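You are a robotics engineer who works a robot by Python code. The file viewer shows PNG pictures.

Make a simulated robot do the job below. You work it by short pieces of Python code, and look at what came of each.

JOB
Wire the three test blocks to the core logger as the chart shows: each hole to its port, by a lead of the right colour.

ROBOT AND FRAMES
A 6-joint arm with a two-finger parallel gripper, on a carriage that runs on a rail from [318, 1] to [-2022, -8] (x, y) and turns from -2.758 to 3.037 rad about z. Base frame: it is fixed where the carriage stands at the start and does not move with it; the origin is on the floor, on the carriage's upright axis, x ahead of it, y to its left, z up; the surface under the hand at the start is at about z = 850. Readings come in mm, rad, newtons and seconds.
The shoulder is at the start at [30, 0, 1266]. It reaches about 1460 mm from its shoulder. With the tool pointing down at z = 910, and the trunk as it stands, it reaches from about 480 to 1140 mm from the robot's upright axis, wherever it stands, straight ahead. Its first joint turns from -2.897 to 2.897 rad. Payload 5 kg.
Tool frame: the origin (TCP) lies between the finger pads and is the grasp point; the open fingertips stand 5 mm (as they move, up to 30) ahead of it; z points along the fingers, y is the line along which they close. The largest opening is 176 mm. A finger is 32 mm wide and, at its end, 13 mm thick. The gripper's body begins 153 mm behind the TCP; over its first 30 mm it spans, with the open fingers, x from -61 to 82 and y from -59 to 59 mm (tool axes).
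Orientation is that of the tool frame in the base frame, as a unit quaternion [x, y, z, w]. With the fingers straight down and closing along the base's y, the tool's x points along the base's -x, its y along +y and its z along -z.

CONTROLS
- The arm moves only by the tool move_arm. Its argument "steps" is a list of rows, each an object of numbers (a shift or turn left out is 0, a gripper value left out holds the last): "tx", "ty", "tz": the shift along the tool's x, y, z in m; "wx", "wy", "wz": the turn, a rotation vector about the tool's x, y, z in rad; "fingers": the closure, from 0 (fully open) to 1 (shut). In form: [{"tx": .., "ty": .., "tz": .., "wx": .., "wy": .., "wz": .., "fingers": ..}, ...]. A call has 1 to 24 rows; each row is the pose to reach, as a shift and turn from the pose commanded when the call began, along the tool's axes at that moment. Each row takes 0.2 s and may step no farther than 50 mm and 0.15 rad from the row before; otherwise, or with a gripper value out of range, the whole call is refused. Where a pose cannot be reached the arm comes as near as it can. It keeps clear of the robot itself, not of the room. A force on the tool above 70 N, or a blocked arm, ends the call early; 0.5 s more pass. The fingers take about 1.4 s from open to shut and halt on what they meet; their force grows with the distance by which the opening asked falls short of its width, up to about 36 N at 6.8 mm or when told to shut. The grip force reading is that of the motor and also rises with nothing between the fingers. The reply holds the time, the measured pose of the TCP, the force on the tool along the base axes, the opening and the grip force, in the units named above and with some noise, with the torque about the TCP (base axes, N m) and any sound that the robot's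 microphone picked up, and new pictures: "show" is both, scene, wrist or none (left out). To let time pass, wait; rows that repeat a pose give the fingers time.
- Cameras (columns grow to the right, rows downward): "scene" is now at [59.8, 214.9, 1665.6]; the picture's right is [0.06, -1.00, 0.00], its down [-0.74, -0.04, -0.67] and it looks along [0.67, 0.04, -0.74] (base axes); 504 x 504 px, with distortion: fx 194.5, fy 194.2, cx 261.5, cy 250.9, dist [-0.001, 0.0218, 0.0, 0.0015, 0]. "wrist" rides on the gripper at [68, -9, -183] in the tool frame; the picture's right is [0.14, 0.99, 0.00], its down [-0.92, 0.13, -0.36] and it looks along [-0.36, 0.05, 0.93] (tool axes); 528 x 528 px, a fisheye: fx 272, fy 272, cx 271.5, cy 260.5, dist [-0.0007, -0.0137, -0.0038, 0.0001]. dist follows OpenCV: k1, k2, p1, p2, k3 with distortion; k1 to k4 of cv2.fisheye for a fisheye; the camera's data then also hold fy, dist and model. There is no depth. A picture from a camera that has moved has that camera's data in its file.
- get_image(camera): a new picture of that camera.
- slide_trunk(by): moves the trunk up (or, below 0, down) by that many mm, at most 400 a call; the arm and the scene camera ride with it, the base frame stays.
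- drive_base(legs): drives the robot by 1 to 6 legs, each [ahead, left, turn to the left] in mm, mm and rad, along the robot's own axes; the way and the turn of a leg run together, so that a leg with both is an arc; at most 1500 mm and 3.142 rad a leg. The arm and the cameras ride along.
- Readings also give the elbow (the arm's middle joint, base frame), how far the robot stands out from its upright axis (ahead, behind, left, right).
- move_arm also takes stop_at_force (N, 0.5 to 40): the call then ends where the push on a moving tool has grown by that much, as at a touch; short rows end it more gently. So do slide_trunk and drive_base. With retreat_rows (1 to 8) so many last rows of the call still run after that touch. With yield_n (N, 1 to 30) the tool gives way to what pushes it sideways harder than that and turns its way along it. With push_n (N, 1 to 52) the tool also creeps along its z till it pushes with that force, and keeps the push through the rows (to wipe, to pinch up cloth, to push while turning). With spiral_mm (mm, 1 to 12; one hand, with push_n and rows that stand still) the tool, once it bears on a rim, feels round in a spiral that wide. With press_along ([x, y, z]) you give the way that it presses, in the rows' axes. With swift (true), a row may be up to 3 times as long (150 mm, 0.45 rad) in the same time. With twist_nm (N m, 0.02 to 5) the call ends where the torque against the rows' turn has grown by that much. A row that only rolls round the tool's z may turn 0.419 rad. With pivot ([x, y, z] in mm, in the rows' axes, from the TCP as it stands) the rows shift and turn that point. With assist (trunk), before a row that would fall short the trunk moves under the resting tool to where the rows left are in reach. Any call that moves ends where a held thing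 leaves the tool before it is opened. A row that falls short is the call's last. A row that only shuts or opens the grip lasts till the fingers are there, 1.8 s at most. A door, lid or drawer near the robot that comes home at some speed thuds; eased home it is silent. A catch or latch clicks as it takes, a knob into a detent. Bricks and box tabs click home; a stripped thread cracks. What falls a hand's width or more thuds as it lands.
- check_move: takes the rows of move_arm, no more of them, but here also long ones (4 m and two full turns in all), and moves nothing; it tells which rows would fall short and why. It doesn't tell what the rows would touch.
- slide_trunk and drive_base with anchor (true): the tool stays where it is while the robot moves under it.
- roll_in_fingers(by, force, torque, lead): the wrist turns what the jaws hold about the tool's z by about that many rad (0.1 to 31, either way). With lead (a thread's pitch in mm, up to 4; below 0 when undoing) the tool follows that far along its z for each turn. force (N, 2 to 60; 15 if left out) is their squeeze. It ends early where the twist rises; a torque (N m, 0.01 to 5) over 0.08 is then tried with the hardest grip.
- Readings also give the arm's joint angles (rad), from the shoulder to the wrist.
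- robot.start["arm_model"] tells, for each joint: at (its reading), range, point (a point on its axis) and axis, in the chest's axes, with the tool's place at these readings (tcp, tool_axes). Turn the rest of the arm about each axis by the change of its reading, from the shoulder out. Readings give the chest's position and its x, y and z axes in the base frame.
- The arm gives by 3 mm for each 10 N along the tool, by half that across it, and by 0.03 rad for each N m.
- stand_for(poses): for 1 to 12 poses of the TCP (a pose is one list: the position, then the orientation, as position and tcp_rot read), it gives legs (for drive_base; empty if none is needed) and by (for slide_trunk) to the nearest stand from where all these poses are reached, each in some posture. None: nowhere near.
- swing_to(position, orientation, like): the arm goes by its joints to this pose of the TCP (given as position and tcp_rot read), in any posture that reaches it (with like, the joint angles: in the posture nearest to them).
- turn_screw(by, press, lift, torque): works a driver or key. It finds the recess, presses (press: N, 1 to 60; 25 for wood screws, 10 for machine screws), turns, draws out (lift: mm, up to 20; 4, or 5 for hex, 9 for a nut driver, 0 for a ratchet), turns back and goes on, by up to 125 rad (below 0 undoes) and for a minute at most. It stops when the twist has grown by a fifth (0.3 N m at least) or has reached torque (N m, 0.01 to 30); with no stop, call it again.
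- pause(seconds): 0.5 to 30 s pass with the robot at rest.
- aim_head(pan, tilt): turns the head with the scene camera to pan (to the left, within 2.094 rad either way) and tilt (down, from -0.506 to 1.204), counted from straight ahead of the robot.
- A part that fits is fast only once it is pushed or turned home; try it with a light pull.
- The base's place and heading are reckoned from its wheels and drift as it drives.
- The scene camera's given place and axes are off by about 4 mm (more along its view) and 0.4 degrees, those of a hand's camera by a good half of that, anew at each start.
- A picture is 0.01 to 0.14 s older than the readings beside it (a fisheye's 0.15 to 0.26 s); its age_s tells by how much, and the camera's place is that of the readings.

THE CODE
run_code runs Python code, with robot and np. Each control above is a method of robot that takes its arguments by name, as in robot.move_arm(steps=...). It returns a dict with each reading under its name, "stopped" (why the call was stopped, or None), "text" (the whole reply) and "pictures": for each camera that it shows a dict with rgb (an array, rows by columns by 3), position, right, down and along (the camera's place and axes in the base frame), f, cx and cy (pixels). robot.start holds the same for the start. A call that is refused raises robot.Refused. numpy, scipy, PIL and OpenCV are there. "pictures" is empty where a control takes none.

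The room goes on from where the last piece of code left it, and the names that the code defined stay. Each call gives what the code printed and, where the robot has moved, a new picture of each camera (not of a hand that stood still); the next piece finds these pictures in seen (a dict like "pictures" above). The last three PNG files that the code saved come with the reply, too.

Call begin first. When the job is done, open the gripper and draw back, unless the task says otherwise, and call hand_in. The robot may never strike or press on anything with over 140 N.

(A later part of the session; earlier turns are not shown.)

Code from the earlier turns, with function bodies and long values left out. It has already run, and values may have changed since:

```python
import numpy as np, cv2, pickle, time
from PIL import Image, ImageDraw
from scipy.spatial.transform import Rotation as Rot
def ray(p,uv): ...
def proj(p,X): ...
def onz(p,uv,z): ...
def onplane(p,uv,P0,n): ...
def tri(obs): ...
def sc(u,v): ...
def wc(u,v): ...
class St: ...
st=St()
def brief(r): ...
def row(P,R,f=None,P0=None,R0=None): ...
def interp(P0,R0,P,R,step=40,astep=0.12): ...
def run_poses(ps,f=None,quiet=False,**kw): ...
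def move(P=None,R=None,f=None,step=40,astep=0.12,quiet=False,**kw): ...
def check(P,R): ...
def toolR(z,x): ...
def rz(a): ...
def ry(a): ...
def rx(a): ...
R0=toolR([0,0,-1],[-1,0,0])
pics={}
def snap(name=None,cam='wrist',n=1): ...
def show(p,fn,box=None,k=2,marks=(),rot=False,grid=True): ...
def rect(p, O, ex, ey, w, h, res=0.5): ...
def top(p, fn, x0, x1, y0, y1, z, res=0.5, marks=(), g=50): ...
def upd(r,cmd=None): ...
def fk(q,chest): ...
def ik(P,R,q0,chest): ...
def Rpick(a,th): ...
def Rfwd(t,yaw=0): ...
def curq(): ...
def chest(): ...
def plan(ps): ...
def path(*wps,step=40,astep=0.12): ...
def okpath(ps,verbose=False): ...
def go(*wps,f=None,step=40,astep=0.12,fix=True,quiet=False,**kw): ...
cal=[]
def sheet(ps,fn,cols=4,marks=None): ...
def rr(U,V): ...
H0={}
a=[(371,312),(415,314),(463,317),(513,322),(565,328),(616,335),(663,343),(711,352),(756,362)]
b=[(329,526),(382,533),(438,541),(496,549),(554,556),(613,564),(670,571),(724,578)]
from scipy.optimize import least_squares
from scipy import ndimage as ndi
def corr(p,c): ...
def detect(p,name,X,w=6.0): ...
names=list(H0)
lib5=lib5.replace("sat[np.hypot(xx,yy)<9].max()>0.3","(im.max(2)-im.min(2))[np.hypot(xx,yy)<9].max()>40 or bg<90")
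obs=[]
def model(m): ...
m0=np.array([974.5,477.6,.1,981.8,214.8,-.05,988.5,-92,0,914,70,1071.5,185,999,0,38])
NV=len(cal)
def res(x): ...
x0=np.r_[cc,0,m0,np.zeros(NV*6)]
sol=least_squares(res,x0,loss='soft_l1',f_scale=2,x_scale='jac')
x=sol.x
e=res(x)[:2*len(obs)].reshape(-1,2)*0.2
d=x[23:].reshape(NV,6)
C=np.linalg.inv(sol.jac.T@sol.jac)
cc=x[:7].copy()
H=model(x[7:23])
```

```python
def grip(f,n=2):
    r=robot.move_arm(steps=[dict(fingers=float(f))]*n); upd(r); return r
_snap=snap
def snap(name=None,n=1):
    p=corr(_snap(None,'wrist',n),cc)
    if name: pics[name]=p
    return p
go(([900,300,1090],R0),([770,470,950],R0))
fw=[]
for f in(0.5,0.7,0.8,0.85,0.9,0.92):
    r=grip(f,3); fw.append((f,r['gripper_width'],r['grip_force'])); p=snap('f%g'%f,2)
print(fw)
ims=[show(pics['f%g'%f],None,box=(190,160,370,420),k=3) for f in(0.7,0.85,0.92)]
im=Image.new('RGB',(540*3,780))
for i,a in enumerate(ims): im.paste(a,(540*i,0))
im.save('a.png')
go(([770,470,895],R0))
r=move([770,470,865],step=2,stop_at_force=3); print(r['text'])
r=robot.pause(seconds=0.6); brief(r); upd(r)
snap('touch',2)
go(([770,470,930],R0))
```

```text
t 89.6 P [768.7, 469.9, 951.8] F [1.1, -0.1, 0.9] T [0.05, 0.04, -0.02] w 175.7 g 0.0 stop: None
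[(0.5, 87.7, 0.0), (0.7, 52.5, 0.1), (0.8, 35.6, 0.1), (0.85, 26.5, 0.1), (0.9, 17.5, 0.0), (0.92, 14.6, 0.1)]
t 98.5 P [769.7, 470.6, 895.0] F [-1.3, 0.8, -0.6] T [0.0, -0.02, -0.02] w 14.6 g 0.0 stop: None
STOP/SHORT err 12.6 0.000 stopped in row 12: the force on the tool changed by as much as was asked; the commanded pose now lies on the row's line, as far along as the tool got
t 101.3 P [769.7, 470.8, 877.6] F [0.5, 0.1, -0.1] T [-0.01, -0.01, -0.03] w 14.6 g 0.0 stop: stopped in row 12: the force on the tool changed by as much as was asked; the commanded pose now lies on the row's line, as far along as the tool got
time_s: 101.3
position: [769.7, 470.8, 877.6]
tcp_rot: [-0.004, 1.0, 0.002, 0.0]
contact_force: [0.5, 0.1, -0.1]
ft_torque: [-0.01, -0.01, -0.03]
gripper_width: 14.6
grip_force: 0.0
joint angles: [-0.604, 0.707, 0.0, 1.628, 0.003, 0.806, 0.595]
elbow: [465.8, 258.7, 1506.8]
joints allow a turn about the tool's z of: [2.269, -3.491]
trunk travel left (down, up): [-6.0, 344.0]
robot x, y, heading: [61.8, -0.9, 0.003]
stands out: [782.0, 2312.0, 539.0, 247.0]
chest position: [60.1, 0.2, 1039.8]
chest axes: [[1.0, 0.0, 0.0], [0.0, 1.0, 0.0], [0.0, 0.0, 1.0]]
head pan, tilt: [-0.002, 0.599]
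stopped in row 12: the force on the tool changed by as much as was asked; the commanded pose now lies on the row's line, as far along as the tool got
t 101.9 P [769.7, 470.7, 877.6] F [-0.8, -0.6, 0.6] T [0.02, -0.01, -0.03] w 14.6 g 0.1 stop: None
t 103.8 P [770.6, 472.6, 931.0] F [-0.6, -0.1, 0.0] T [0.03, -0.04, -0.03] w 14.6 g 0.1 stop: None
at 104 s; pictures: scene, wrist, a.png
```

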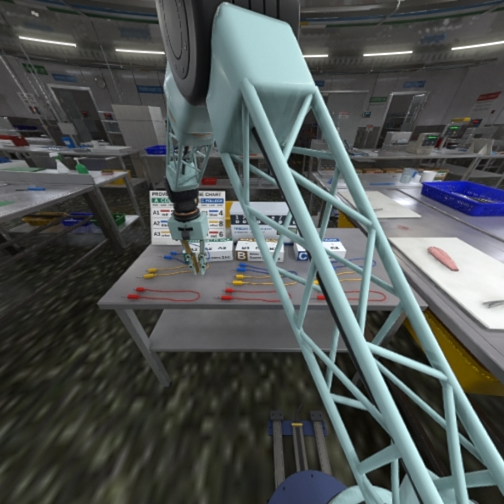

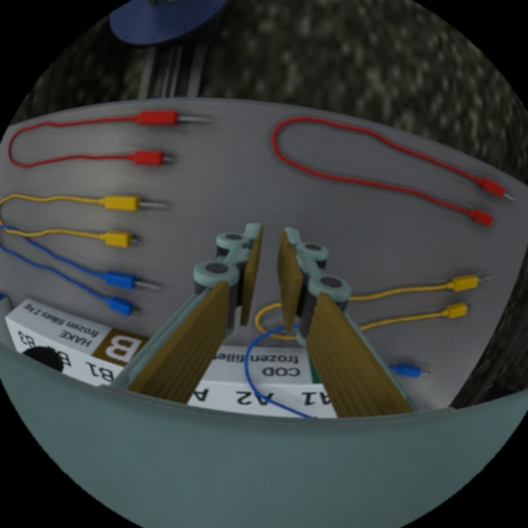

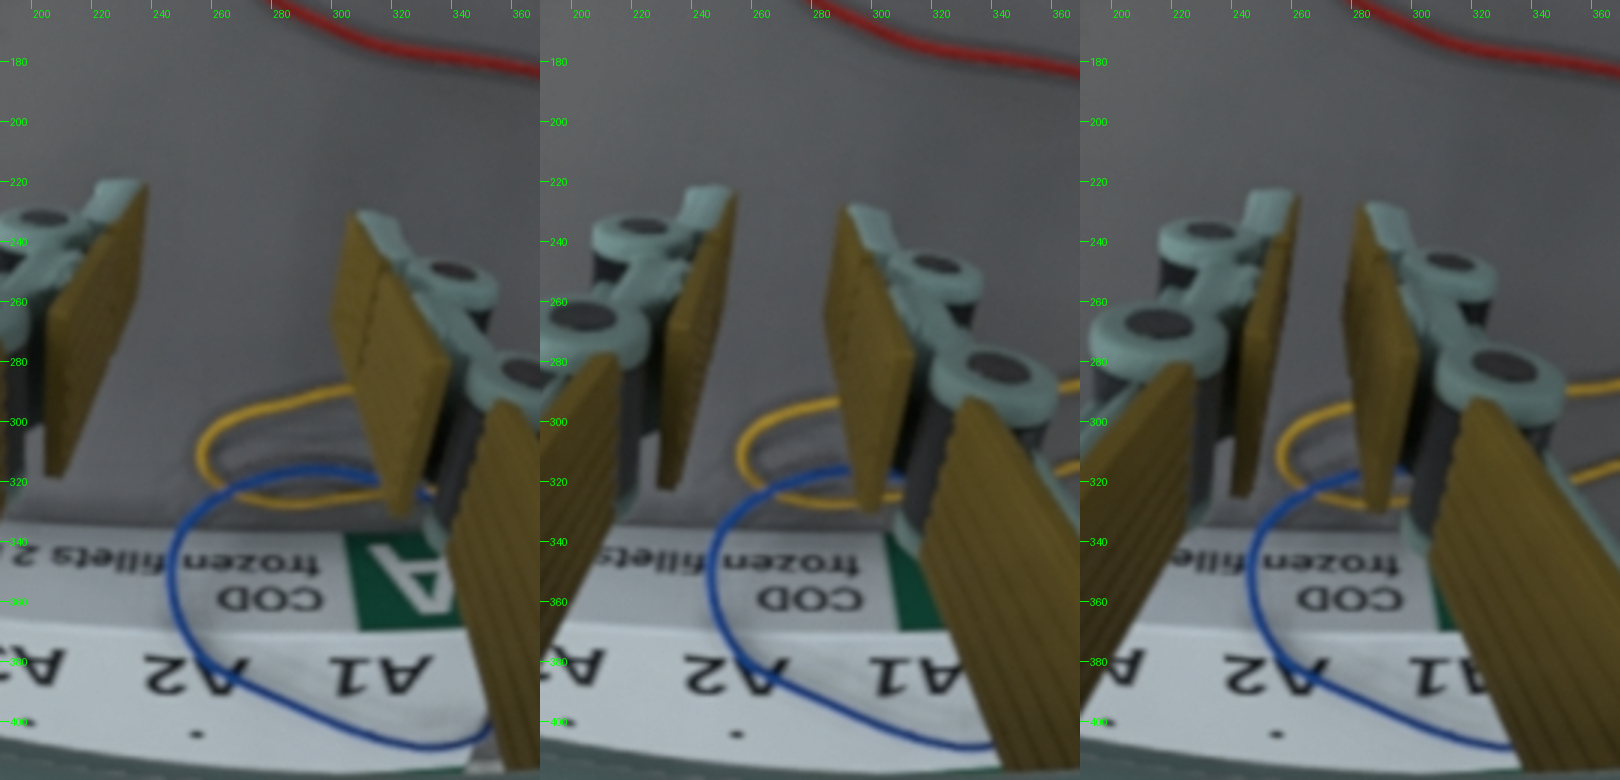

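```python
def rel(d,n=1,**kw):
    t=st.R.T@np.array(d,float)/1000
    r=robot.move_arm(steps=[dict(tx=t[0],ty=t[1],tz=t[2])]*n,**kw); upd(r); return r
P0=st.P.copy(); cum=np.zeros(3)
for d in [(0,0,0),(0,0,0),(0,-.5,0),(0,-.5,0),(0,-.5,0),(0,-.5,0),(0,-.5,0),(0,-.5,0),(0,.5,0),(0,.5,0),(0,.5,0),(0,.5,0),(0,.5,0),(0,.5,0),(1,0,0),(1,0,0),(1,0,0),(-1,0,0),(-1,0,0),(-1,0,0),(0,0,-1),(0,0,-1),(0,0,-1),(0,0,1),(0,0,1),(0,0,1),(0,-10,0),(0,10,0),(0,0,0)]:
    r=rel(d); cum+=d; a=st.P-P0
    r2=robot.pause(seconds=0.5)
    print(cum,a,np.array(r2['position'])-P0,r2['tcp_rot'],r2['time_s'])
```

```text
[0. 0. 0.] [ 0.  -0.2 -0.3] [ 0.1 -0.3 -0.2] [0.001, 1.0, -0.001, -0.001] 104.5
[0. 0. 0.] [ 0.1 -0.3 -0.2] [ 0.1 -0.4 -0.3] [0.001, 1.0, -0.001, -0.001] 105.3
[ 0.  -0.5  0. ] [ 0.8 -1.6 -0.7] [ 0.8 -1.4 -0.7] [0.001, 1.0, -0.001, -0.001] 106.5
[ 0. -1.  0.] [ 0.8 -1.4 -0.7] [ 0.8 -1.4 -0.7] [0.001, 1.0, -0.001, -0.001] 107.2
[ 0.  -1.5  0. ] [ 0.8 -1.4 -0.7] [ 0.8 -1.4 -0.7] [0.001, 1.0, -0.001, -0.001] 108.0
[ 0. -2.  0.] [-1.3 -2.9 -0.3] [-1.2 -2.8 -0.4] [0.001, 1.0, -0.001, -0.001] 109.1
[ 0.  -2.5  0. ] [-1.2 -2.8 -0.4] [-1.2 -2.8 -0.4] [0.001, 1.0, -0.001, -0.001] 109.8
[ 0. -3.  0.] [-1.2 -2.8 -0.4] [-1.2 -2.8 -0.4] [0.001, 1.0, -0.001, -0.001] 110.6
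[ 0.  -2.5  0. ] [-1.2 -2.8 -0.4] [-1.2 -2.8 -0.4] [0.001, 1.0, -0.001, -0.001] 111.4
[ 0. -2.  0.] [-0.6 -1.7 -0.5] [-0.7 -1.7 -0.5] [0.001, 1.0, -0.001, -0.001] 112.3
[ 0.  -1.5  0. ] [-1.3 -1.7 -1.1] [-1.3 -1.8 -1. ] [0.001, 1.0, -0.001, -0.001] 113.4
[ 0. -1.  0.] [-1.3 -1.8 -1. ] [-1.3 -1.8 -1. ] [0.001, 1.0, -0.001, -0.001] 114.1
[ 0.  -0.5  0. ] [-1.5 -0.1 -0.8] [-1.5 -0.2 -0.8] [0.001, 1.0, -0.001, -0.001] 115.1
[0. 0. 0.] [-1.5 -0.2 -0.8] [-1.5 -0.2 -0.7] [0.001, 1.0, -0.001, -0.001] 115.8
[1. 0. 0.] [0.2 1.6 1. ] [0.  1.4 0.6] [0.001, 1.0, -0.001, -0.001] 116.8
[2. 0. 0.] [ 1.4 -1.1  0.4] [ 1.2 -0.9  0.3] [0.001, 1.0, -0.001, -0.001] 117.9
[3. 0. 0.] [ 2.1 -1.1 -0.4] [ 2.  -1.1 -0.5] [0.001, 1.0, -0.001, -0.001] 118.8
[2. 0. 0.] [ 0.6 -0.1 -0.4] [ 0.8 -0.1 -0.3] [0.001, 1.0, -0.001, -0.001] 119.9
[1. 0. 0.] [-0.2 -1.1  1.7] [ 0.  -1.1  1.7] [0.001, 1.0, -0.001, -0.001] 121.0
[0. 0. 0.] [-2.1  0.5 -1.5] [-2.   0.3 -1.3] [0.001, 1.0, -0.001, -0.001] 121.9
[ 0.  0. -1.] [-2.   0.3 -1.3] [-2.   0.3 -1.3] [0.001, 1.0, -0.001, -0.001] 122.6
[ 0.  0. -2.] [-0.5  0.4 -1.8] [-0.7  0.3 -1.7] [0.001, 1.0, -0.001, -0.001] 123.6
[ 0.  0. -3.] [ 0.5  0.6 -1.4] [ 0.5  0.6 -1.3] [0.001, 1.0, -0.001, -0.001] 124.5
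[ 0.  0. -2.] [-0.3  0.7 -2.2] [-0.3  0.7 -2.4] [0.001, 1.0, -0.001, -0.001] 125.6
[ 0.  0. -1.] [-1.5 -0.8 -0.5] [-1.5 -0.6 -0.7] [0.001, 1.0, -0.001, -0.001] 126.6
[0. 0. 0.] [-2.  -0.7  0.3] [-1.8 -0.7  0.1] [0.001, 1.0, -0.001, -0.001] 127.6
[  0. -10.   0.] [ -1.4 -10.    1. ] [ -1.3 -10.1   1.1] [0.001, 1.0, -0.001, -0.001] 128.7
[0. 0. 0.] [-1.4  0.3 -0.8] [-1.6  0.  -0.6] [0.001, 1.0, -0.001, -0.001] 129.8
[0. 0. 0.] [-1.6  0.  -0.6] [-1.6  0.1 -0.5] [0.001, 1.0, -0.001, -0.001] 130.5
at 131 s; pictures: scene, wrist
```

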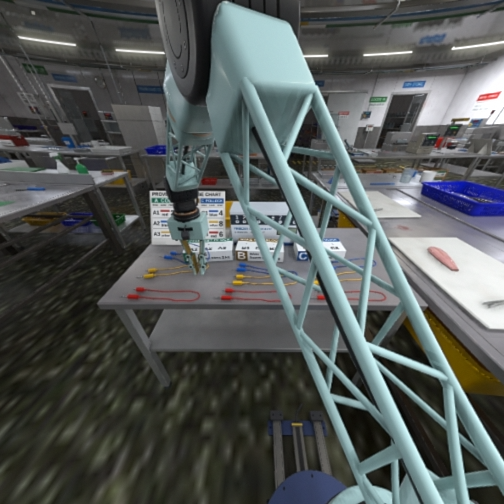

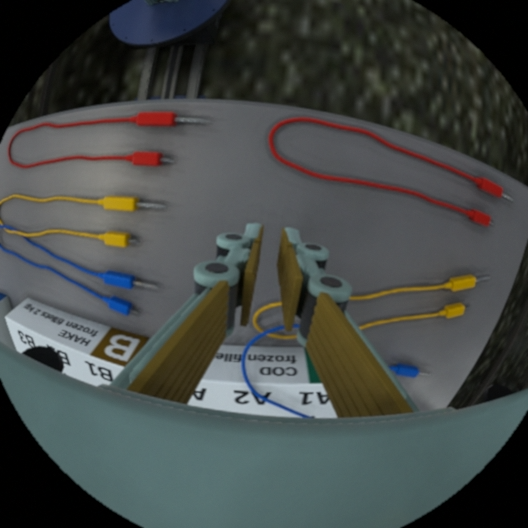

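```python
def locate(p,use=None,w=4,prior=(1.0,0.002)):
    ob=[]
    for n in (use or names):
        d=detect(p,n,H[n],w)
        if d is not None: ob.append((n,d[0]))
    def res(d):
        q=corr(p,d)
        return np.r_[np.concatenate([proj(q,H[n])-u for n,u in ob])/0.1,d[:3]/prior[0],d[3:]/prior[1]]
    s=least_squares(res,np.zeros(6),loss='soft_l1',f_scale=2,x_scale=[1,1,1,.003,.003,.003])
    return corr(p,s.x),ob,res(s.x)[:-6].reshape(-1,2)*0.1
grip(0.0,2)
go(([800,400,1020],R0),([950,215,1000],Rfwd(35,-15)),fix=False)
cum=np.zeros(3); out=[]
for d in [(0,0,0),(0,-.5,0),(0,-.5,0),(0,-.5,0),(0,-.5,0),(0,-.5,0),(0,-.5,0),(0,1,0),(0,1,0),(0,1,0),(1,0,0),(1,0,0),(1,0,0),(-1,0,0),(-1,0,0),(-1,0,0),(0,0,-2),(0,0,-2),(0,0,2),(0,0,2),(0,-10,0),(0,10,0),(10,0,0),(-10,0,0),(0,0,10),(0,0,-10)]:
    r=rel(d); cum+=d; r=robot.pause(seconds=0.5); upd(r)
    p=snap(); q,ob,e=locate(p)
    Rp=np.stack([p['right'],p['down'],p['along']],1); Rq=np.stack([q['right'],q['down'],q['along']],1)
    Tv=q['position']+195*q['along']; Tr=p['position']+195*p['along']
    out.append((cum.copy(),st.P.copy(),Tr,Tv))
    print(cum,'read-cmd',st.P-out[0][1]-cum,'campose-cmd',Tr-out[0][2]-cum,'vis-cmd',Tv-out[0][3]-cum,len(ob),'%.2f'%e.std())
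```

```text
t 134.9 P [949.8, 214.2, 999.2] F [0.0, 0.9, -0.5] T [-0.06, -0.04, -0.04] w 176.1 g 0.0 stop: None
[0. 0. 0.] read-cmd [0. 0. 0.] campose-cmd [0. 0. 0.] vis-cmd [0. 0. 0.] 13 0.07
[ 0.  -0.5  0. ] read-cmd [0.  0.5 0.1] campose-cmd [ 0.    0.52 -0.  ] vis-cmd [0.04 0.5  0.  ] 13 0.07
[ 0. -1.  0.] read-cmd [ 0.4 -0.1 -0.4] campose-cmd [0.37 0.5  0.15] vis-cmd [ 1.04  0.9  -0.03] 13 0.06
[ 0.  -1.5  0. ] read-cmd [ 0.4  0.4 -0.4] campose-cmd [0.38 0.9  0.16] vis-cmd [1.04 1.39 0.  ] 13 0.06
[ 0. -2.  0.] read-cmd [ 1.1  0.1 -1.7] campose-cmd [ 0.84  2.03 -1.12] vis-cmd [ 1.01  0.87 -1.07] 13 0.06
[ 0.  -2.5  0. ] read-cmd [ 0.2 -0.4 -0.6] campose-cmd [ 0.06  0.08 -0.86] vis-cmd [ 0.97  0.35 -0.05] 13 0.05
[ 0. -3.  0.] read-cmd [ 0.2  0.1 -0.6] campose-cmd [ 0.06  0.57 -0.86] vis-cmd [ 0.97  0.87 -0.08] 13 0.05
[ 0. -2.  0.] read-cmd [-0.1  0.8 -0.6] campose-cmd [0.93 1.01 0.69] vis-cmd [ 1.03  0.89 -0.05] 13 0.05
[ 0. -1.  0.] read-cmd [ 1.5  2.4 -1. ] campose-cmd [ 1.25 -0.68 -0.29] vis-cmd [ 1.02  0.86 -0.11] 13 0.06
[0. 0. 0.] read-cmd [ 0.9  1.4 -1.2] campose-cmd [ 0.61  0.5  -0.9 ] vis-cmd [ 1.    0.82 -0.12] 13 0.05
[1. 0. 0.] read-cmd [ 0.8  0.4 -1.1] campose-cmd [ 0.64  0.72 -1.09] vis-cmd [ 0.98  0.8  -1.18] 13 0.06
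[2. 0. 0.] read-cmd [ 1.4  1.9 -1.7] campose-cmd [ 1.61  0.15 -1.16] vis-cmd [ 1.03  0.78 -1.17] 13 0.07
[3. 0. 0.] read-cmd [ 0.9  0.5 -1.4] campose-cmd [0.76 0.1  0.31] vis-cmd [ 1.03  0.74 -1.23] 13 0.06
[2. 0. 0.] read-cmd [ 0.1  0.2 -1.3] campose-cmd [-0.15  0.53  0.7 ] vis-cmd [ 1.01  0.76 -0.16] 13 0.06
[1. 0. 0.] read-cmd [2.2 1.4 0.4] campose-cmd [ 1.07 -0.49  0.61] vis-cmd [ 1.04  0.76 -0.24] 13 0.06
[0. 0. 0.] read-cmd [ 1.3  1.6 -0.5] campose-cmd [ 2.08  0.56 -1.29] vis-cmd [ 1.02  0.72 -0.23] 13 0.05
[ 0.  0. -2.] read-cmd [ 1.3  0.8 -1.1] campose-cmd [1.49 0.95 0.63] vis-cmd [ 0.94  0.86 -0.46] 13 0.42
[ 0.  0. -4.] read-cmd [ 0.9  1.5 -0.5] campose-cmd [ 0.95 -1.1   0.66] vis-cmd [0.92 0.81 0.19] 13 0.75
[ 0.  0. -2.] read-cmd [ 1.7  1.1 -1.3] campose-cmd [ 1.16 -0.43  0.22] vis-cmd [ 1.43  0.85 -0.35] 13 0.15
[0. 0. 0.] read-cmd [ 1.   0.7 -0.8] campose-cmd [ 0.91 -0.23  0.13] vis-cmd [ 1.51  0.72 -1.07] 13 0.06
[  0. -10.   0.] read-cmd [ 0.8  0.4 -1.3] campose-cmd [ 1.34  0.52 -0.69] vis-cmd [ 1.34  0.46 -0.33] 14 0.06
[0. 0. 0.] read-cmd [ 1.9  1.5 -0.8] campose-cmd [ 1.09 -0.36 -0.57] vis-cmd [ 1.63  0.82 -0.62] 13 0.05
[10.  0.  0.] read-cmd [ 3.2  1.9 -1.1] campose-cmd [1.66 0.74 0.18] vis-cmd [ 2.04  1.9  -0.97] 13 0.07
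[0. 0. 0.] read-cmd [ 3.2  0.7 -1.6] campose-cmd [ 2.23 -1.22 -1.17] vis-cmd [ 2.19  0.93 -1.6 ] 13 0.07
[ 0.  0. 10.] read-cmd [ 1.8  0.5 -2.7] campose-cmd [-0.38  0.9  -1.28] vis-cmd [ 1.68  0.97 -1.31] 13 0.06
[0. 0. 0.] read-cmd [2.  2.7 0.3] campose-cmd [2.52 1.43 0.03] vis-cmd [ 2.22  1.91 -0.39] 13 0.05
at 161 s; pictures: scene, wrist
```

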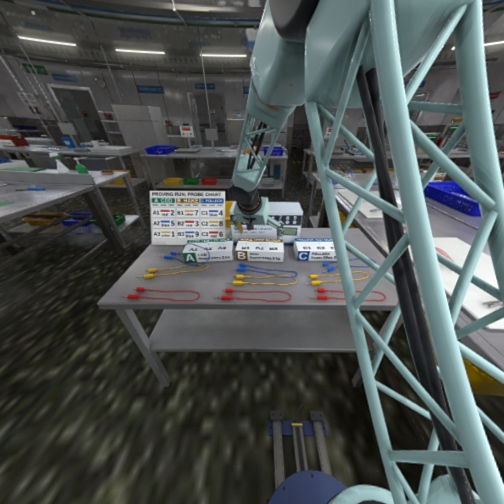

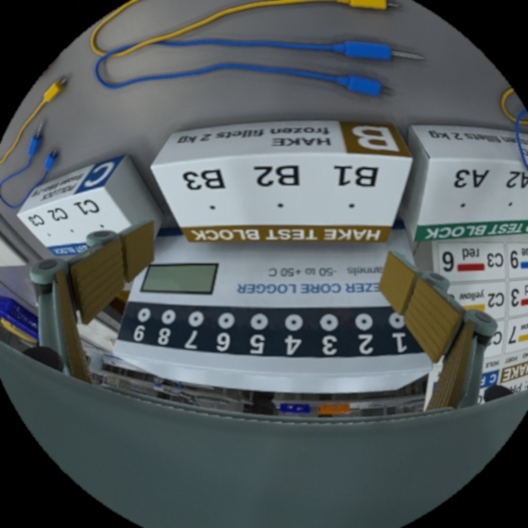

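```python
# camera mount in the tool frame, from all views
allp=cal+[pics[k] for k in pics if k.startswith('f0')][:0]
offs=[];rots=[]
for p in cal:
    Rc=np.stack([p['right'],p['down'],p['along']],1)
    offs.append(p['tR'].T@(p['position']-p['tP'])); rots.append(Rot.from_matrix(p['tR'].T@Rc))
print(np.mean(offs,0),np.std(offs,0))
Rm=Rot.concatenate(rots).mean().as_matrix(); print(np.round(Rm.T,4).tolist(),np.degrees([ (Rot.from_matrix(Rm).inv()*x).magnitude() for x in rots]))
camT=np.mean(offs,0)+Rm@cc[:3]; camR=Rm@Rot.from_rotvec(cc[3:6]).as_matrix(); print(camT)
lib6=r'''
def upd(r,cmd=None,gain=0.3):
    st.r=r; st.P=np.array(r['position'],float); st.R=Rot.from_quat(r['tcp_rot']).as_matrix()
    if cmd is None: st.cP,st.cR=st.P.copy(),st.R.copy()
    else:
        st.cP=cmd[0]+gain*(st.P-cmd[0]); st.cR=cmd[1]@Rot.from_rotvec(gain*Rot.from_matrix(cmd[1].T@st.R).as_rotvec()).as_matrix()
def keep(r): upd(r,(st.cP,st.cR),0); return r
def wait(t=0.5): return keep(robot.pause(seconds=t))
def grip(f,n=2): return keep(robot.move_arm(steps=[dict(fingers=float(f))]*n))
def wf(w): return float(np.clip(1-w/176.,0,1))
def run_poses(ps,f=None,quiet=False,gain=0.3,**kw):
    while ps:
        ch,ps=ps[:24],ps[24:]
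        r=robot.move_arm(steps=[row(p,q,f) for p,q in ch],**kw)
        err=np.linalg.norm(np.array(r['position'])-ch[-1][0])
        aerr=Rot.from_matrix(Rot.from_quat(r['tcp_rot']).as_matrix().T@ch[-1][1]).magnitude()
        if r['stopped'] or err>8 or aerr>0.05:
            upd(r); st.cR=ch[-1][1] if aerr<0.012 else st.cR; print('STOP/SHORT err %.1f %.3f'%(err,aerr)); brief(r); st.ok=False; return r
        upd(r,ch[-1],gain)
    st.ok=True
    if not quiet: brief(r)
    return r
def go(*wps,f=None,step=40,astep=0.1,quiet=False,gain=0.3,**kw):
    ps=path(*wps,step=step,astep=astep)
    if not okpath(ps): raise RuntimeError('path not OK')
    r=run_poses(ps,f,True,gain,**kw)
    if not st.ok: raise RuntimeError('move stopped')
    if not quiet: brief(r)
    return r
def setcam(p,P,R):
    q=dict(p); q['position']=P+R@camT; q['right'],q['down'],q['along']=(R@camR).T; q['cP'],q['cR']=P.copy(),R.copy(); return q
def toolof(p):
    R=np.stack([p['right'],p['down'],p['along']],1)@camR.T
    return p['position']-R@camT,R
def snap(name=None,n=2,settle=True):
    if settle: wait(0.5)
    p=setcam(_snap(None,'wrist',n),st.cP,st.cR)
    if name: pics[name]=p
    return p
def hcat(ims,fn):
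    im=Image.new('RGB',(sum(i.size[0] for i in ims),max(i.size[1] for i in ims))); x=0
    for i in ims: im.paste(i,(x,0)); x+=i.size[0]
    im.save(fn)
'''
open('lib6.py','w').write(lib6); exec(lib6)
upd(r)
go(([830,130,1000],R0),([830,80,900],R0))
p=snap('x1',3); a=top(p,None,720,880,0,220,852,res=0.3,g=20)
go(([830,80,1000],R0),([840,520,1000],R0),([840,520,930],R0))
p=snap('x2',3); b=top(p,None,790,1000,440,720,852,res=0.3,g=20)
hcat([a,b],'a.png')
```

```text
[  67.62   -9.61 -182.59] [0.96 1.01 0.92]
[[0.138, 0.9904, -0.0], [-0.923, 0.1286, -0.3626], [-0.3591, 0.05, 0.932]] [0.05 0.19 0.27 0.11 0.09 0.11 0.12 0.06 0.22 0.14 0.1  0.05 0.1  0.14 0.16]
[  67.66   -7.89 -179.26]
t 164.1 P [831.0, 78.9, 898.7] F [-0.1, -0.9, -0.9] T [0.01, 0.0, -0.02] w 176.1 g 0.0 stop: None
t 168.5 P [840.3, 520.9, 929.2] F [0.2, -1.0, -0.6] T [-0.01, -0.03, 0.0] w 176.1 g 0.1 stop: None
at 169 s; pictures: scene, wrist, a.png
```

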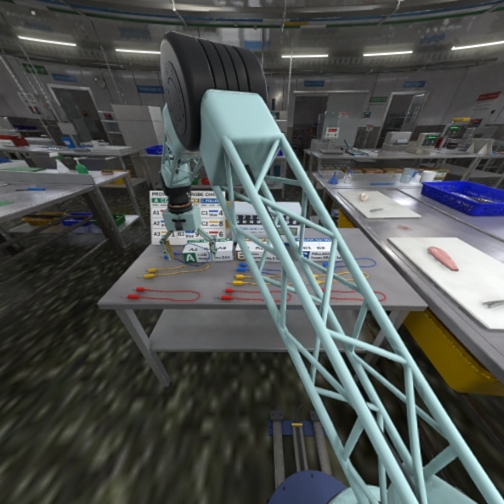

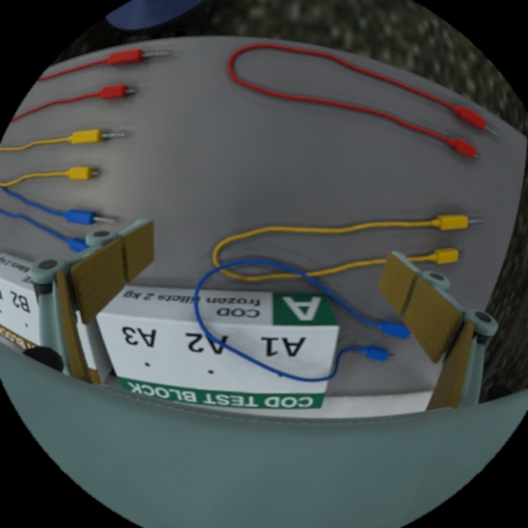

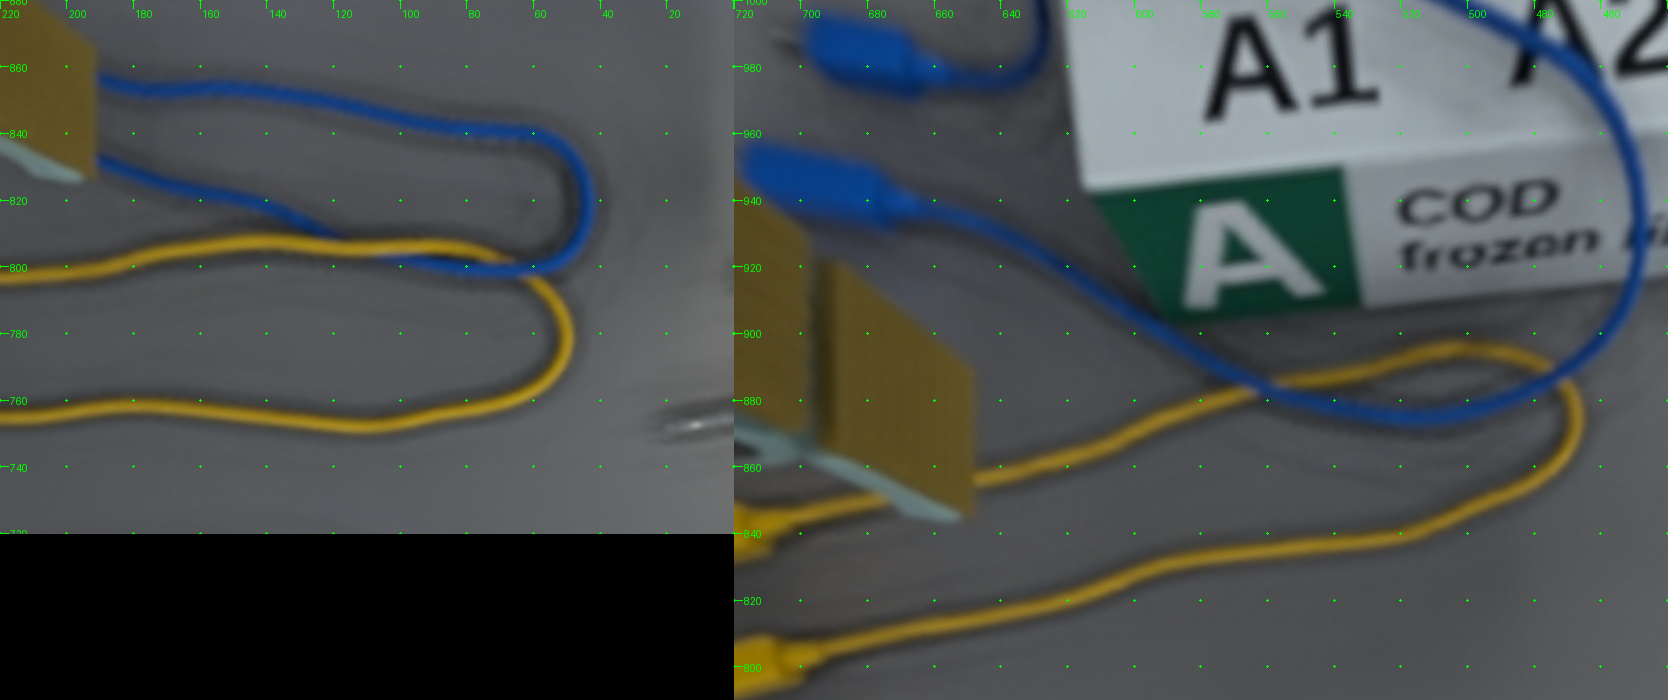

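```python
lib7=r'''
ZT=849.7; TIPZ=27.8
def Rpick(a,th):
    a=np.array([np.cos(np.radians(a)),np.sin(np.radians(a)),0]); t=np.radians(th)
    return toolR(a*np.sin(t)+np.array([0,0,-np.cos(t)]),a*np.cos(t)+np.array([0,0,np.sin(t)]))
def Rfwd(t,yaw=0): return rz(yaw)@ry(-t)@R0
def dirv(a): return np.array([np.cos(np.radians(a)),np.sin(np.radians(a)),0])
BOX={'A':([970,478,882],[53,113,33],6),'B':([977,215,882],[53,113,33],-2.9),'C':([984,-92,882],[53,113,33],0.5),'logger':([1152,185,945],[80,188,96],-0.5),'chart':([1190,580,1000],[90,205,150],0),'table':([970,170,800],[330,620,49.7],0),'bench':([900,-900,800],[1500,440,70],0)}
def handpts(w):
    P=[]; tip=TIPZ-23*(w/176.)**2
    for z,hx,yi,yo in[(tip,16,w/2,w/2+13),(tip-15,16,w/2,w/2+14),(tip-35,19,w/2,w/2+27),(tip-55,19,w/2,w/2+27),(tip-80,20,w/2,w/2+32),(-90,20,25,max(55,w/2+25)),(-120,22,25,max(62,w/2))]:
        for s in(-1,1):
            for x in(-hx,0,hx):
                for y in(yi,yo): P.append((x,s*y,z))
    for z in(-153,-183):
        for x in(-61,-20,30,82):
            for y in(-59,0,59): P.append((x,y,z))
    for z in(-210,-240,-290,-340):
        for x in(-62,0,62,105 if z>-250 else 62):
            for y in(-60,0,60): P.append((x,y,z))
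    return np.array(P,float)
def clear(P,R,w):
    X=P+handpts(w)@R.T; o={}
    for k,(c,h,a) in BOX.items():
        L=np.abs((X-np.array(c))@rz(a))-np.array(h)
        o[k]=(np.linalg.norm(np.maximum(L,0),axis=1)+np.minimum(L.max(1),0)).min()
    return o
def okpath(ps,verbose=False,w=None):
    o=plan(ps); e=max(x[1] for x in o); j=max(x[2] for x in o); s=min(abs(x[0][5]) for x in o)
    w=st.r['gripper_width'] if w is None else w
    cl=[clear(P,R,w) for P,R in ps]; cl={k:round(min(c[k] for c in cl),1) for k in BOX}
    bad=e>2e-3 or j>0.6 or min(cl.values())<st.margin
    if verbose or bad: print('plan: err %.4f jump %.2f min|q6| %.2f end'%(e,j,s),o[-1][0],{k:float(v) for k,v in cl.items() if v<30})
    return not bad
st.margin=0
def member(im,col):
    im=im.astype(float); R,G,B=im[...,0],im[...,1],im[...,2]; S=R+G+B+30
    if col=='blue': return np.clip(((B-R)/S-0.04)/0.36,0,1)
    if col=='yellow': return np.clip((((R+G)/2-B)/S+0.02)/0.36,0,1)*(G>0.5*R)
    if col=='red': return np.clip(((R-G)/S-0.0)/0.46,0,1)*(G<0.75*R)
def findh(p,col,xy,z=None,rad=45):
    z=ZT+7 if z is None else z; res=0.25
    im=rect(p,[xy[0]+rad,xy[1]+rad,z],[0,-1,0],[-1,0,0],2*rad,2*rad,res)
    m0=(member(im,col)>0.5).astype(np.uint8)
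    k=cv2.getStructuringElement(cv2.MORPH_ELLIPSE,(45,45)); m=cv2.morphologyEx(m0,cv2.MORPH_OPEN,k)
    n,lab,stt,cen=cv2.connectedComponentsWithStats(m)
    if n<2: raise RuntimeError('no handle')
    i=1+np.argmin(np.linalg.norm(cen[1:]-rad/res,axis=1))
    vv,uu=np.nonzero(lab==i); Q=np.stack([xy[0]+rad-vv*res,xy[1]+rad-uu*res],1)
    c=Q.mean(0); ev,V=np.linalg.eigh(np.cov(Q.T)); d=V[:,1]
    vv,uu=np.nonzero(m0); A=np.stack([xy[0]+rad-vv*res,xy[1]+rad-uu*res],1)-c
    s=A@d; t=A@np.array([-d[1],d[0]]); L=np.ptp((Q-c)@d)
    if ((s>L/2+1)&(s<L/2+12)&(abs(t)<5)).sum()>((s<-L/2-1)&(s>-L/2-12)&(abs(t)<5)).sum(): d=-d
    return np.r_[c,z],np.degrees(np.arctan2(d[1],d[0])),L
def silh(p,c,a,L,box,k=4,Rh=None):
    Rh=rz(a) if Rh is None else Rh
    hw=7.0; ch=1.0
    B=[(sx*(L/2-(ch if j==0 else 0)),sy*(hw-(ch if j==1 else 0)-0.3),sz*(hw-(ch if j==2 else 0)-0.3)) for sx in(-1,1) for sy in(-1,1) for sz in(-1,1) for j in range(3)]
    an=np.linspace(0,2*np.pi,12,endpoint=False)
    Cn=[(-L/2,4.2*np.cos(t),4.2*np.sin(t)) for t in an]+[(-L/2-12,2.6*np.cos(t),2.6*np.sin(t)) for t in an]
    im=np.zeros(((box[3]-box[1])*k,(box[2]-box[0])*k),np.uint8)
    for S in(B,Cn):
        uv=proj(p,c+np.array(S)@Rh.T); uv=(uv-np.array(box[:2])+.5)*k-.5
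        cv2.fillConvexPoly(im,cv2.convexHull(np.round(uv*16).astype(np.int32)),255,cv2.LINE_AA,4)
    im=cv2.resize(im.astype(np.float32)/255,(box[2]-box[0],box[3]-box[1]),interpolation=cv2.INTER_AREA)
    return cv2.GaussianBlur(im,(0,0),0.9)
def fith(p,col,c,a,L):
    u=proj(p,c); box=[int(u[0])-50,int(u[1])-50,int(u[0])+50,int(u[1])+50]
    M=member(p['rgb'][box[1]:box[3],box[0]:box[2]],col)
    for it in range(2):
        W=cv2.dilate((silh(p,c,a,L,box)>0.3).astype(np.uint8),np.ones((7,7)))>0
        f=lambda x:(silh(p,c+np.r_[x[0]-10,x[1]-10,0],a+x[2]-10,L,box)-M)[W]
        s=least_squares(f,np.array([10.,10,10]),diff_step=0.03)
        c=c+np.r_[s.x[0]-10,s.x[1]-10,0]; a=a+s.x[2]-10
    return c,a,np.sqrt((s.fun**2).mean())
def outline(c,a,L,needle):
    return [c+rz(a)@np.array(v) for v in[(L/2,7,7),(L/2,-7,7),(-L/2,7,7),(-L/2,-7,7),(L/2+needle,0,0)]]
def look(p,col,xy,kind,z=None,fn='a.png'):
    L,N=(40,33) if kind=='probe' else (30,12)
    c,a,l=findh(p,col,xy,z); c2,a2,e=fith(p,col,c,a,L)
    print('handle',c,'%.1f len %.1f'%(a,l),'-> fit',c2,'%.1f err %.3f'%(a2,e))
    u=proj(p,c2); im=show(p,fn,box=(u[0]-80,u[1]-80,u[0]+80,u[1]+80),k=5,marks=proj(p,np.array(outline(c2,a2,L,N))))
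    return c2,a2
def probe_pose(c,a,th=55,back=4,gap=1.5):
    R=Rpick(a,th); c1=c-back*dirv(a); c1[2]=c[2]-7+gap
    return c1-R@np.array([-16,0,TIPZ]),R
'''
open('lib7.py','w').write(lib7); exec(lib7)
c,a=look(pics['leads2'],'blue',(845,305),'probe',fn='b.png')
P,R=probe_pose(c,a); print(P,clear(P,R,26))
go(([840,450,1020],R0),f=wf(80))
go(([830,330,1020],rz(-90)@R0),(P+[0,0,70],R))
p=snap('g1',3); c,a=look(p,'blue',c,'probe')
```

```text
handle [846.86 304.96 856.7 ] 87.7 len 48.1 -> fit [846.67 306.01 856.7 ] 87.3 err 0.139
[845.83 288.44 880.25] {'A': np.float64(69.46604386575635), 'B': np.float64(22.462844080799037), 'C': np.float64(71.1615670119779), 'logger': np.float64(168.44983075411898), 'chart': np.float64(229.85152395593983), 'table': np.float64(1.7878992262521223), 'bench': np.float64(458.6582712792097)}
t 170.1 P [840.2, 451.7, 1018.6] F [-0.1, -0.2, -1.1] T [-0.03, 0.09, -0.03] w 79.8 g 0.1 stop: None
t 176.2 P [846.0, 287.2, 950.7] F [-0.2, 0.7, -1.2] T [-0.08, -0.02, -0.01] w 79.8 g 0.0 stop: None
handle [847.33 306.31 856.7 ] 88.1 len 47.3 -> fit [847.18 305.4  856.7 ] 88.3 err 0.142
at 177 s; pictures: scene, wrist, b.png, a.png
```

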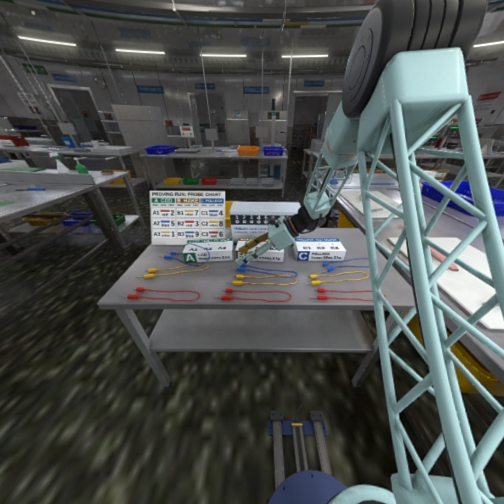

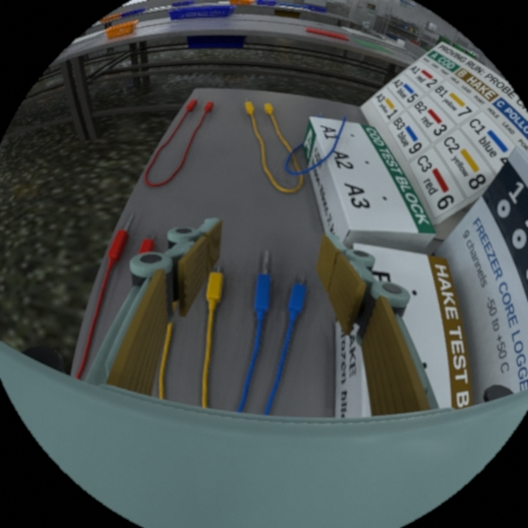

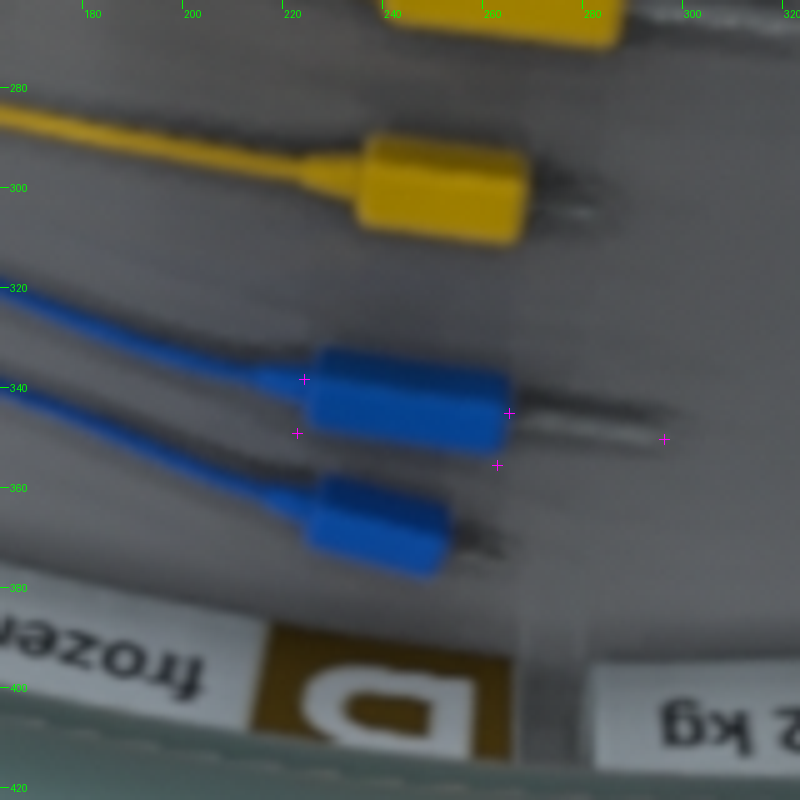

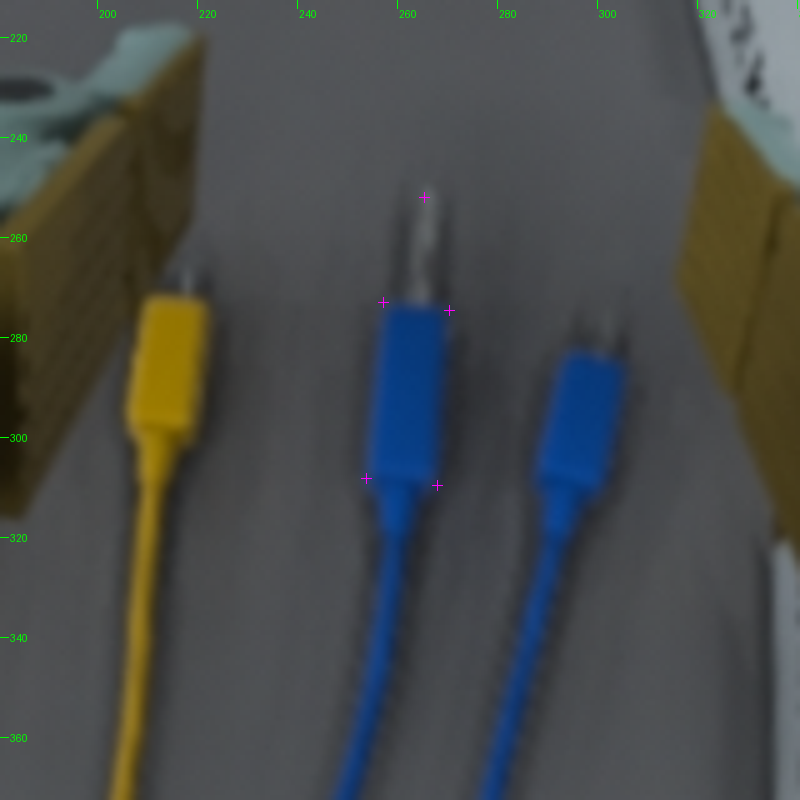

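```python
def prof(p,col,c,a,z):
    d=dirv(a); n=np.array([-d[1],d[0],0]); res=0.1
    im=rect(p,np.r_[c[:2],z]-d*35-n*15,d,n,70,30,res).astype(float)
    ch={'blue':im[...,2]-im[...,0],'yellow':im[...,0]-im[...,2],'red':im[...,0]-im[...,1]}[col]
    w=ch[:,270:430].mean(1); w=(w-w[:20].mean())/(w[130:170].mean()-w[:20].mean())
    return (w>0.5).sum()*res
p=pics['g1']; print(prof(p,'blue',c,a,ZT+12))
p=corr(pics['leads2'],cc); c_,a_,_=findh(p,'red',(668,350)); print(c_,a_,prof(p,'red',c_,a_,ZT+12),p['position'])
P,R=probe_pose(c,a)
grip(wf(26))
go((P+[0,0,20],R))
p=snap('g2',2); show(p,'a.png',box=(190,170,350,330),k=5,marks=proj(p,np.array(outline(c,a,40,33))))
r=move(P,R,step=3,stop_at_force=4,gain=0)
p=snap('g3',2); show(p,'b.png',box=(190,150,350,310),k=5,marks=proj(p,np.array(outline(c,a,40,33))))
```

```text
13.4
[669.15 350.15 856.7 ] 89.70471548069126 13.100000000000001 [ 672.17  309.33 1065.77]
t 178.7 P [843.7, 286.9, 901.5] F [-0.3, -0.5, 0.9] T [-0.03, -0.03, -0.01] w 26.2 g 0.1 stop: None
t 181.0 P [847.7, 287.7, 880.8] F [-0.6, -0.8, -0.2] T [-0.01, 0.03, 0.01] w 26.2 g 0.1 stop: None
at 182 s; pictures: scene, wrist, a.png, b.png
```

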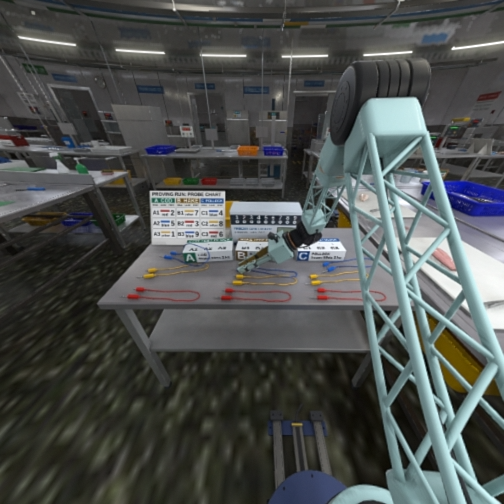

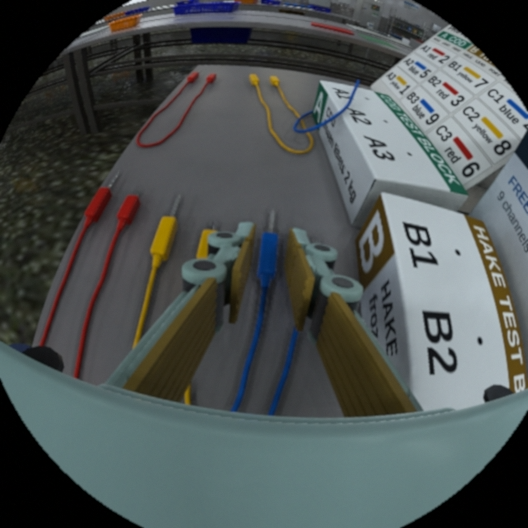

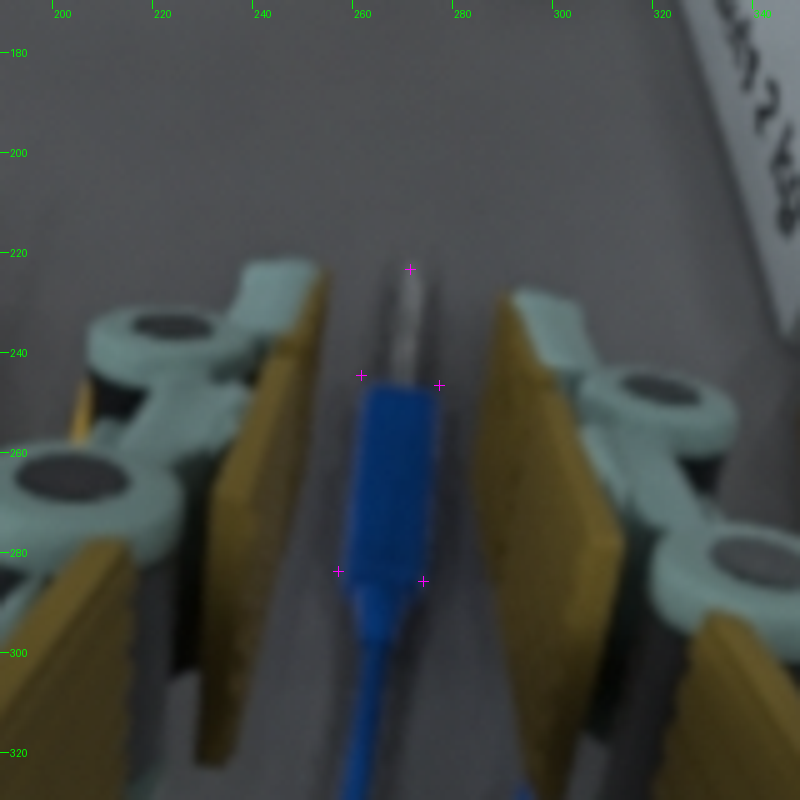

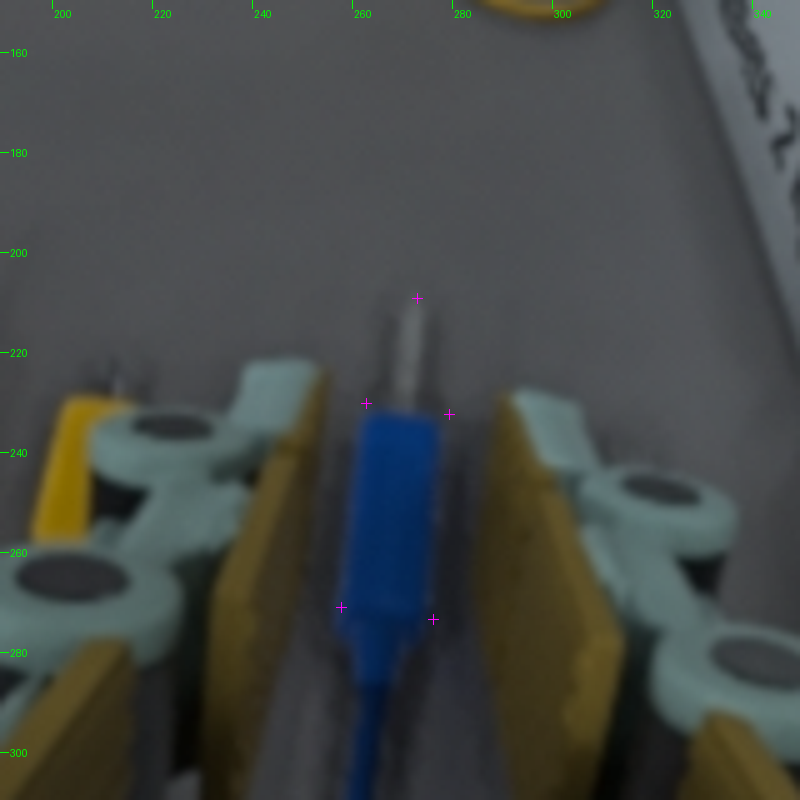

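```python
r=grip(1.0,3); brief(r)
p=snap('g4',2); i1=show(p,None,box=(220,180,320,300),k=6,marks=proj(p,np.array(outline(c,a,40,33))))
G=dict(kind='probe',ax=st.cR.T@dirv(a),front=st.cR.T@(np.r_[c[:2],ZT+6.5]+20*dirv(a)-st.cP)); G['front'][1]=0; G['ax'][1]=0
print(G)
go((st.cP+[0,0,30],None),step=10)
go((st.cP+[10,-30,80],None),step=20)
p=snap('g5',2); i2=show(p,None,box=(220,180,320,300),k=6,marks=proj(p,np.array([st.cP+st.cR@(G['front']+k*G['ax']) for k in(0,33)])))
hcat([i1,i2],'a.png')
def scene(fn='s.png',box=(90,170,410,330),k=4):
    p=_snap(None,'scene',2); show(p,fn,box=box,k=k,grid=False); return p
scene();
```

```text
t 182.7 P [847.7, 287.7, 881.0] F [-0.5, 0.6, -0.3] T [-0.01, -0.01, -0.01] w 14.2 g 36.4 stop: None
{'kind': 'probe', 'ax': array([0.57, 0.  , 0.82]), 'front': array([ 1.86,  0.  , 44.59])}
t 184.3 P [846.6, 287.1, 912.4] F [0.1, 0.7, -0.1] T [0.01, -0.01, 0.02] w 14.2 g 35.9 stop: None
t 185.7 P [856.8, 255.3, 992.1] F [-0.3, -0.5, 0.0] T [-0.03, -0.01, 0.01] w 14.2 g 35.5 stop: None
at 186 s; pictures: scene, wrist, a.png, s.png
```

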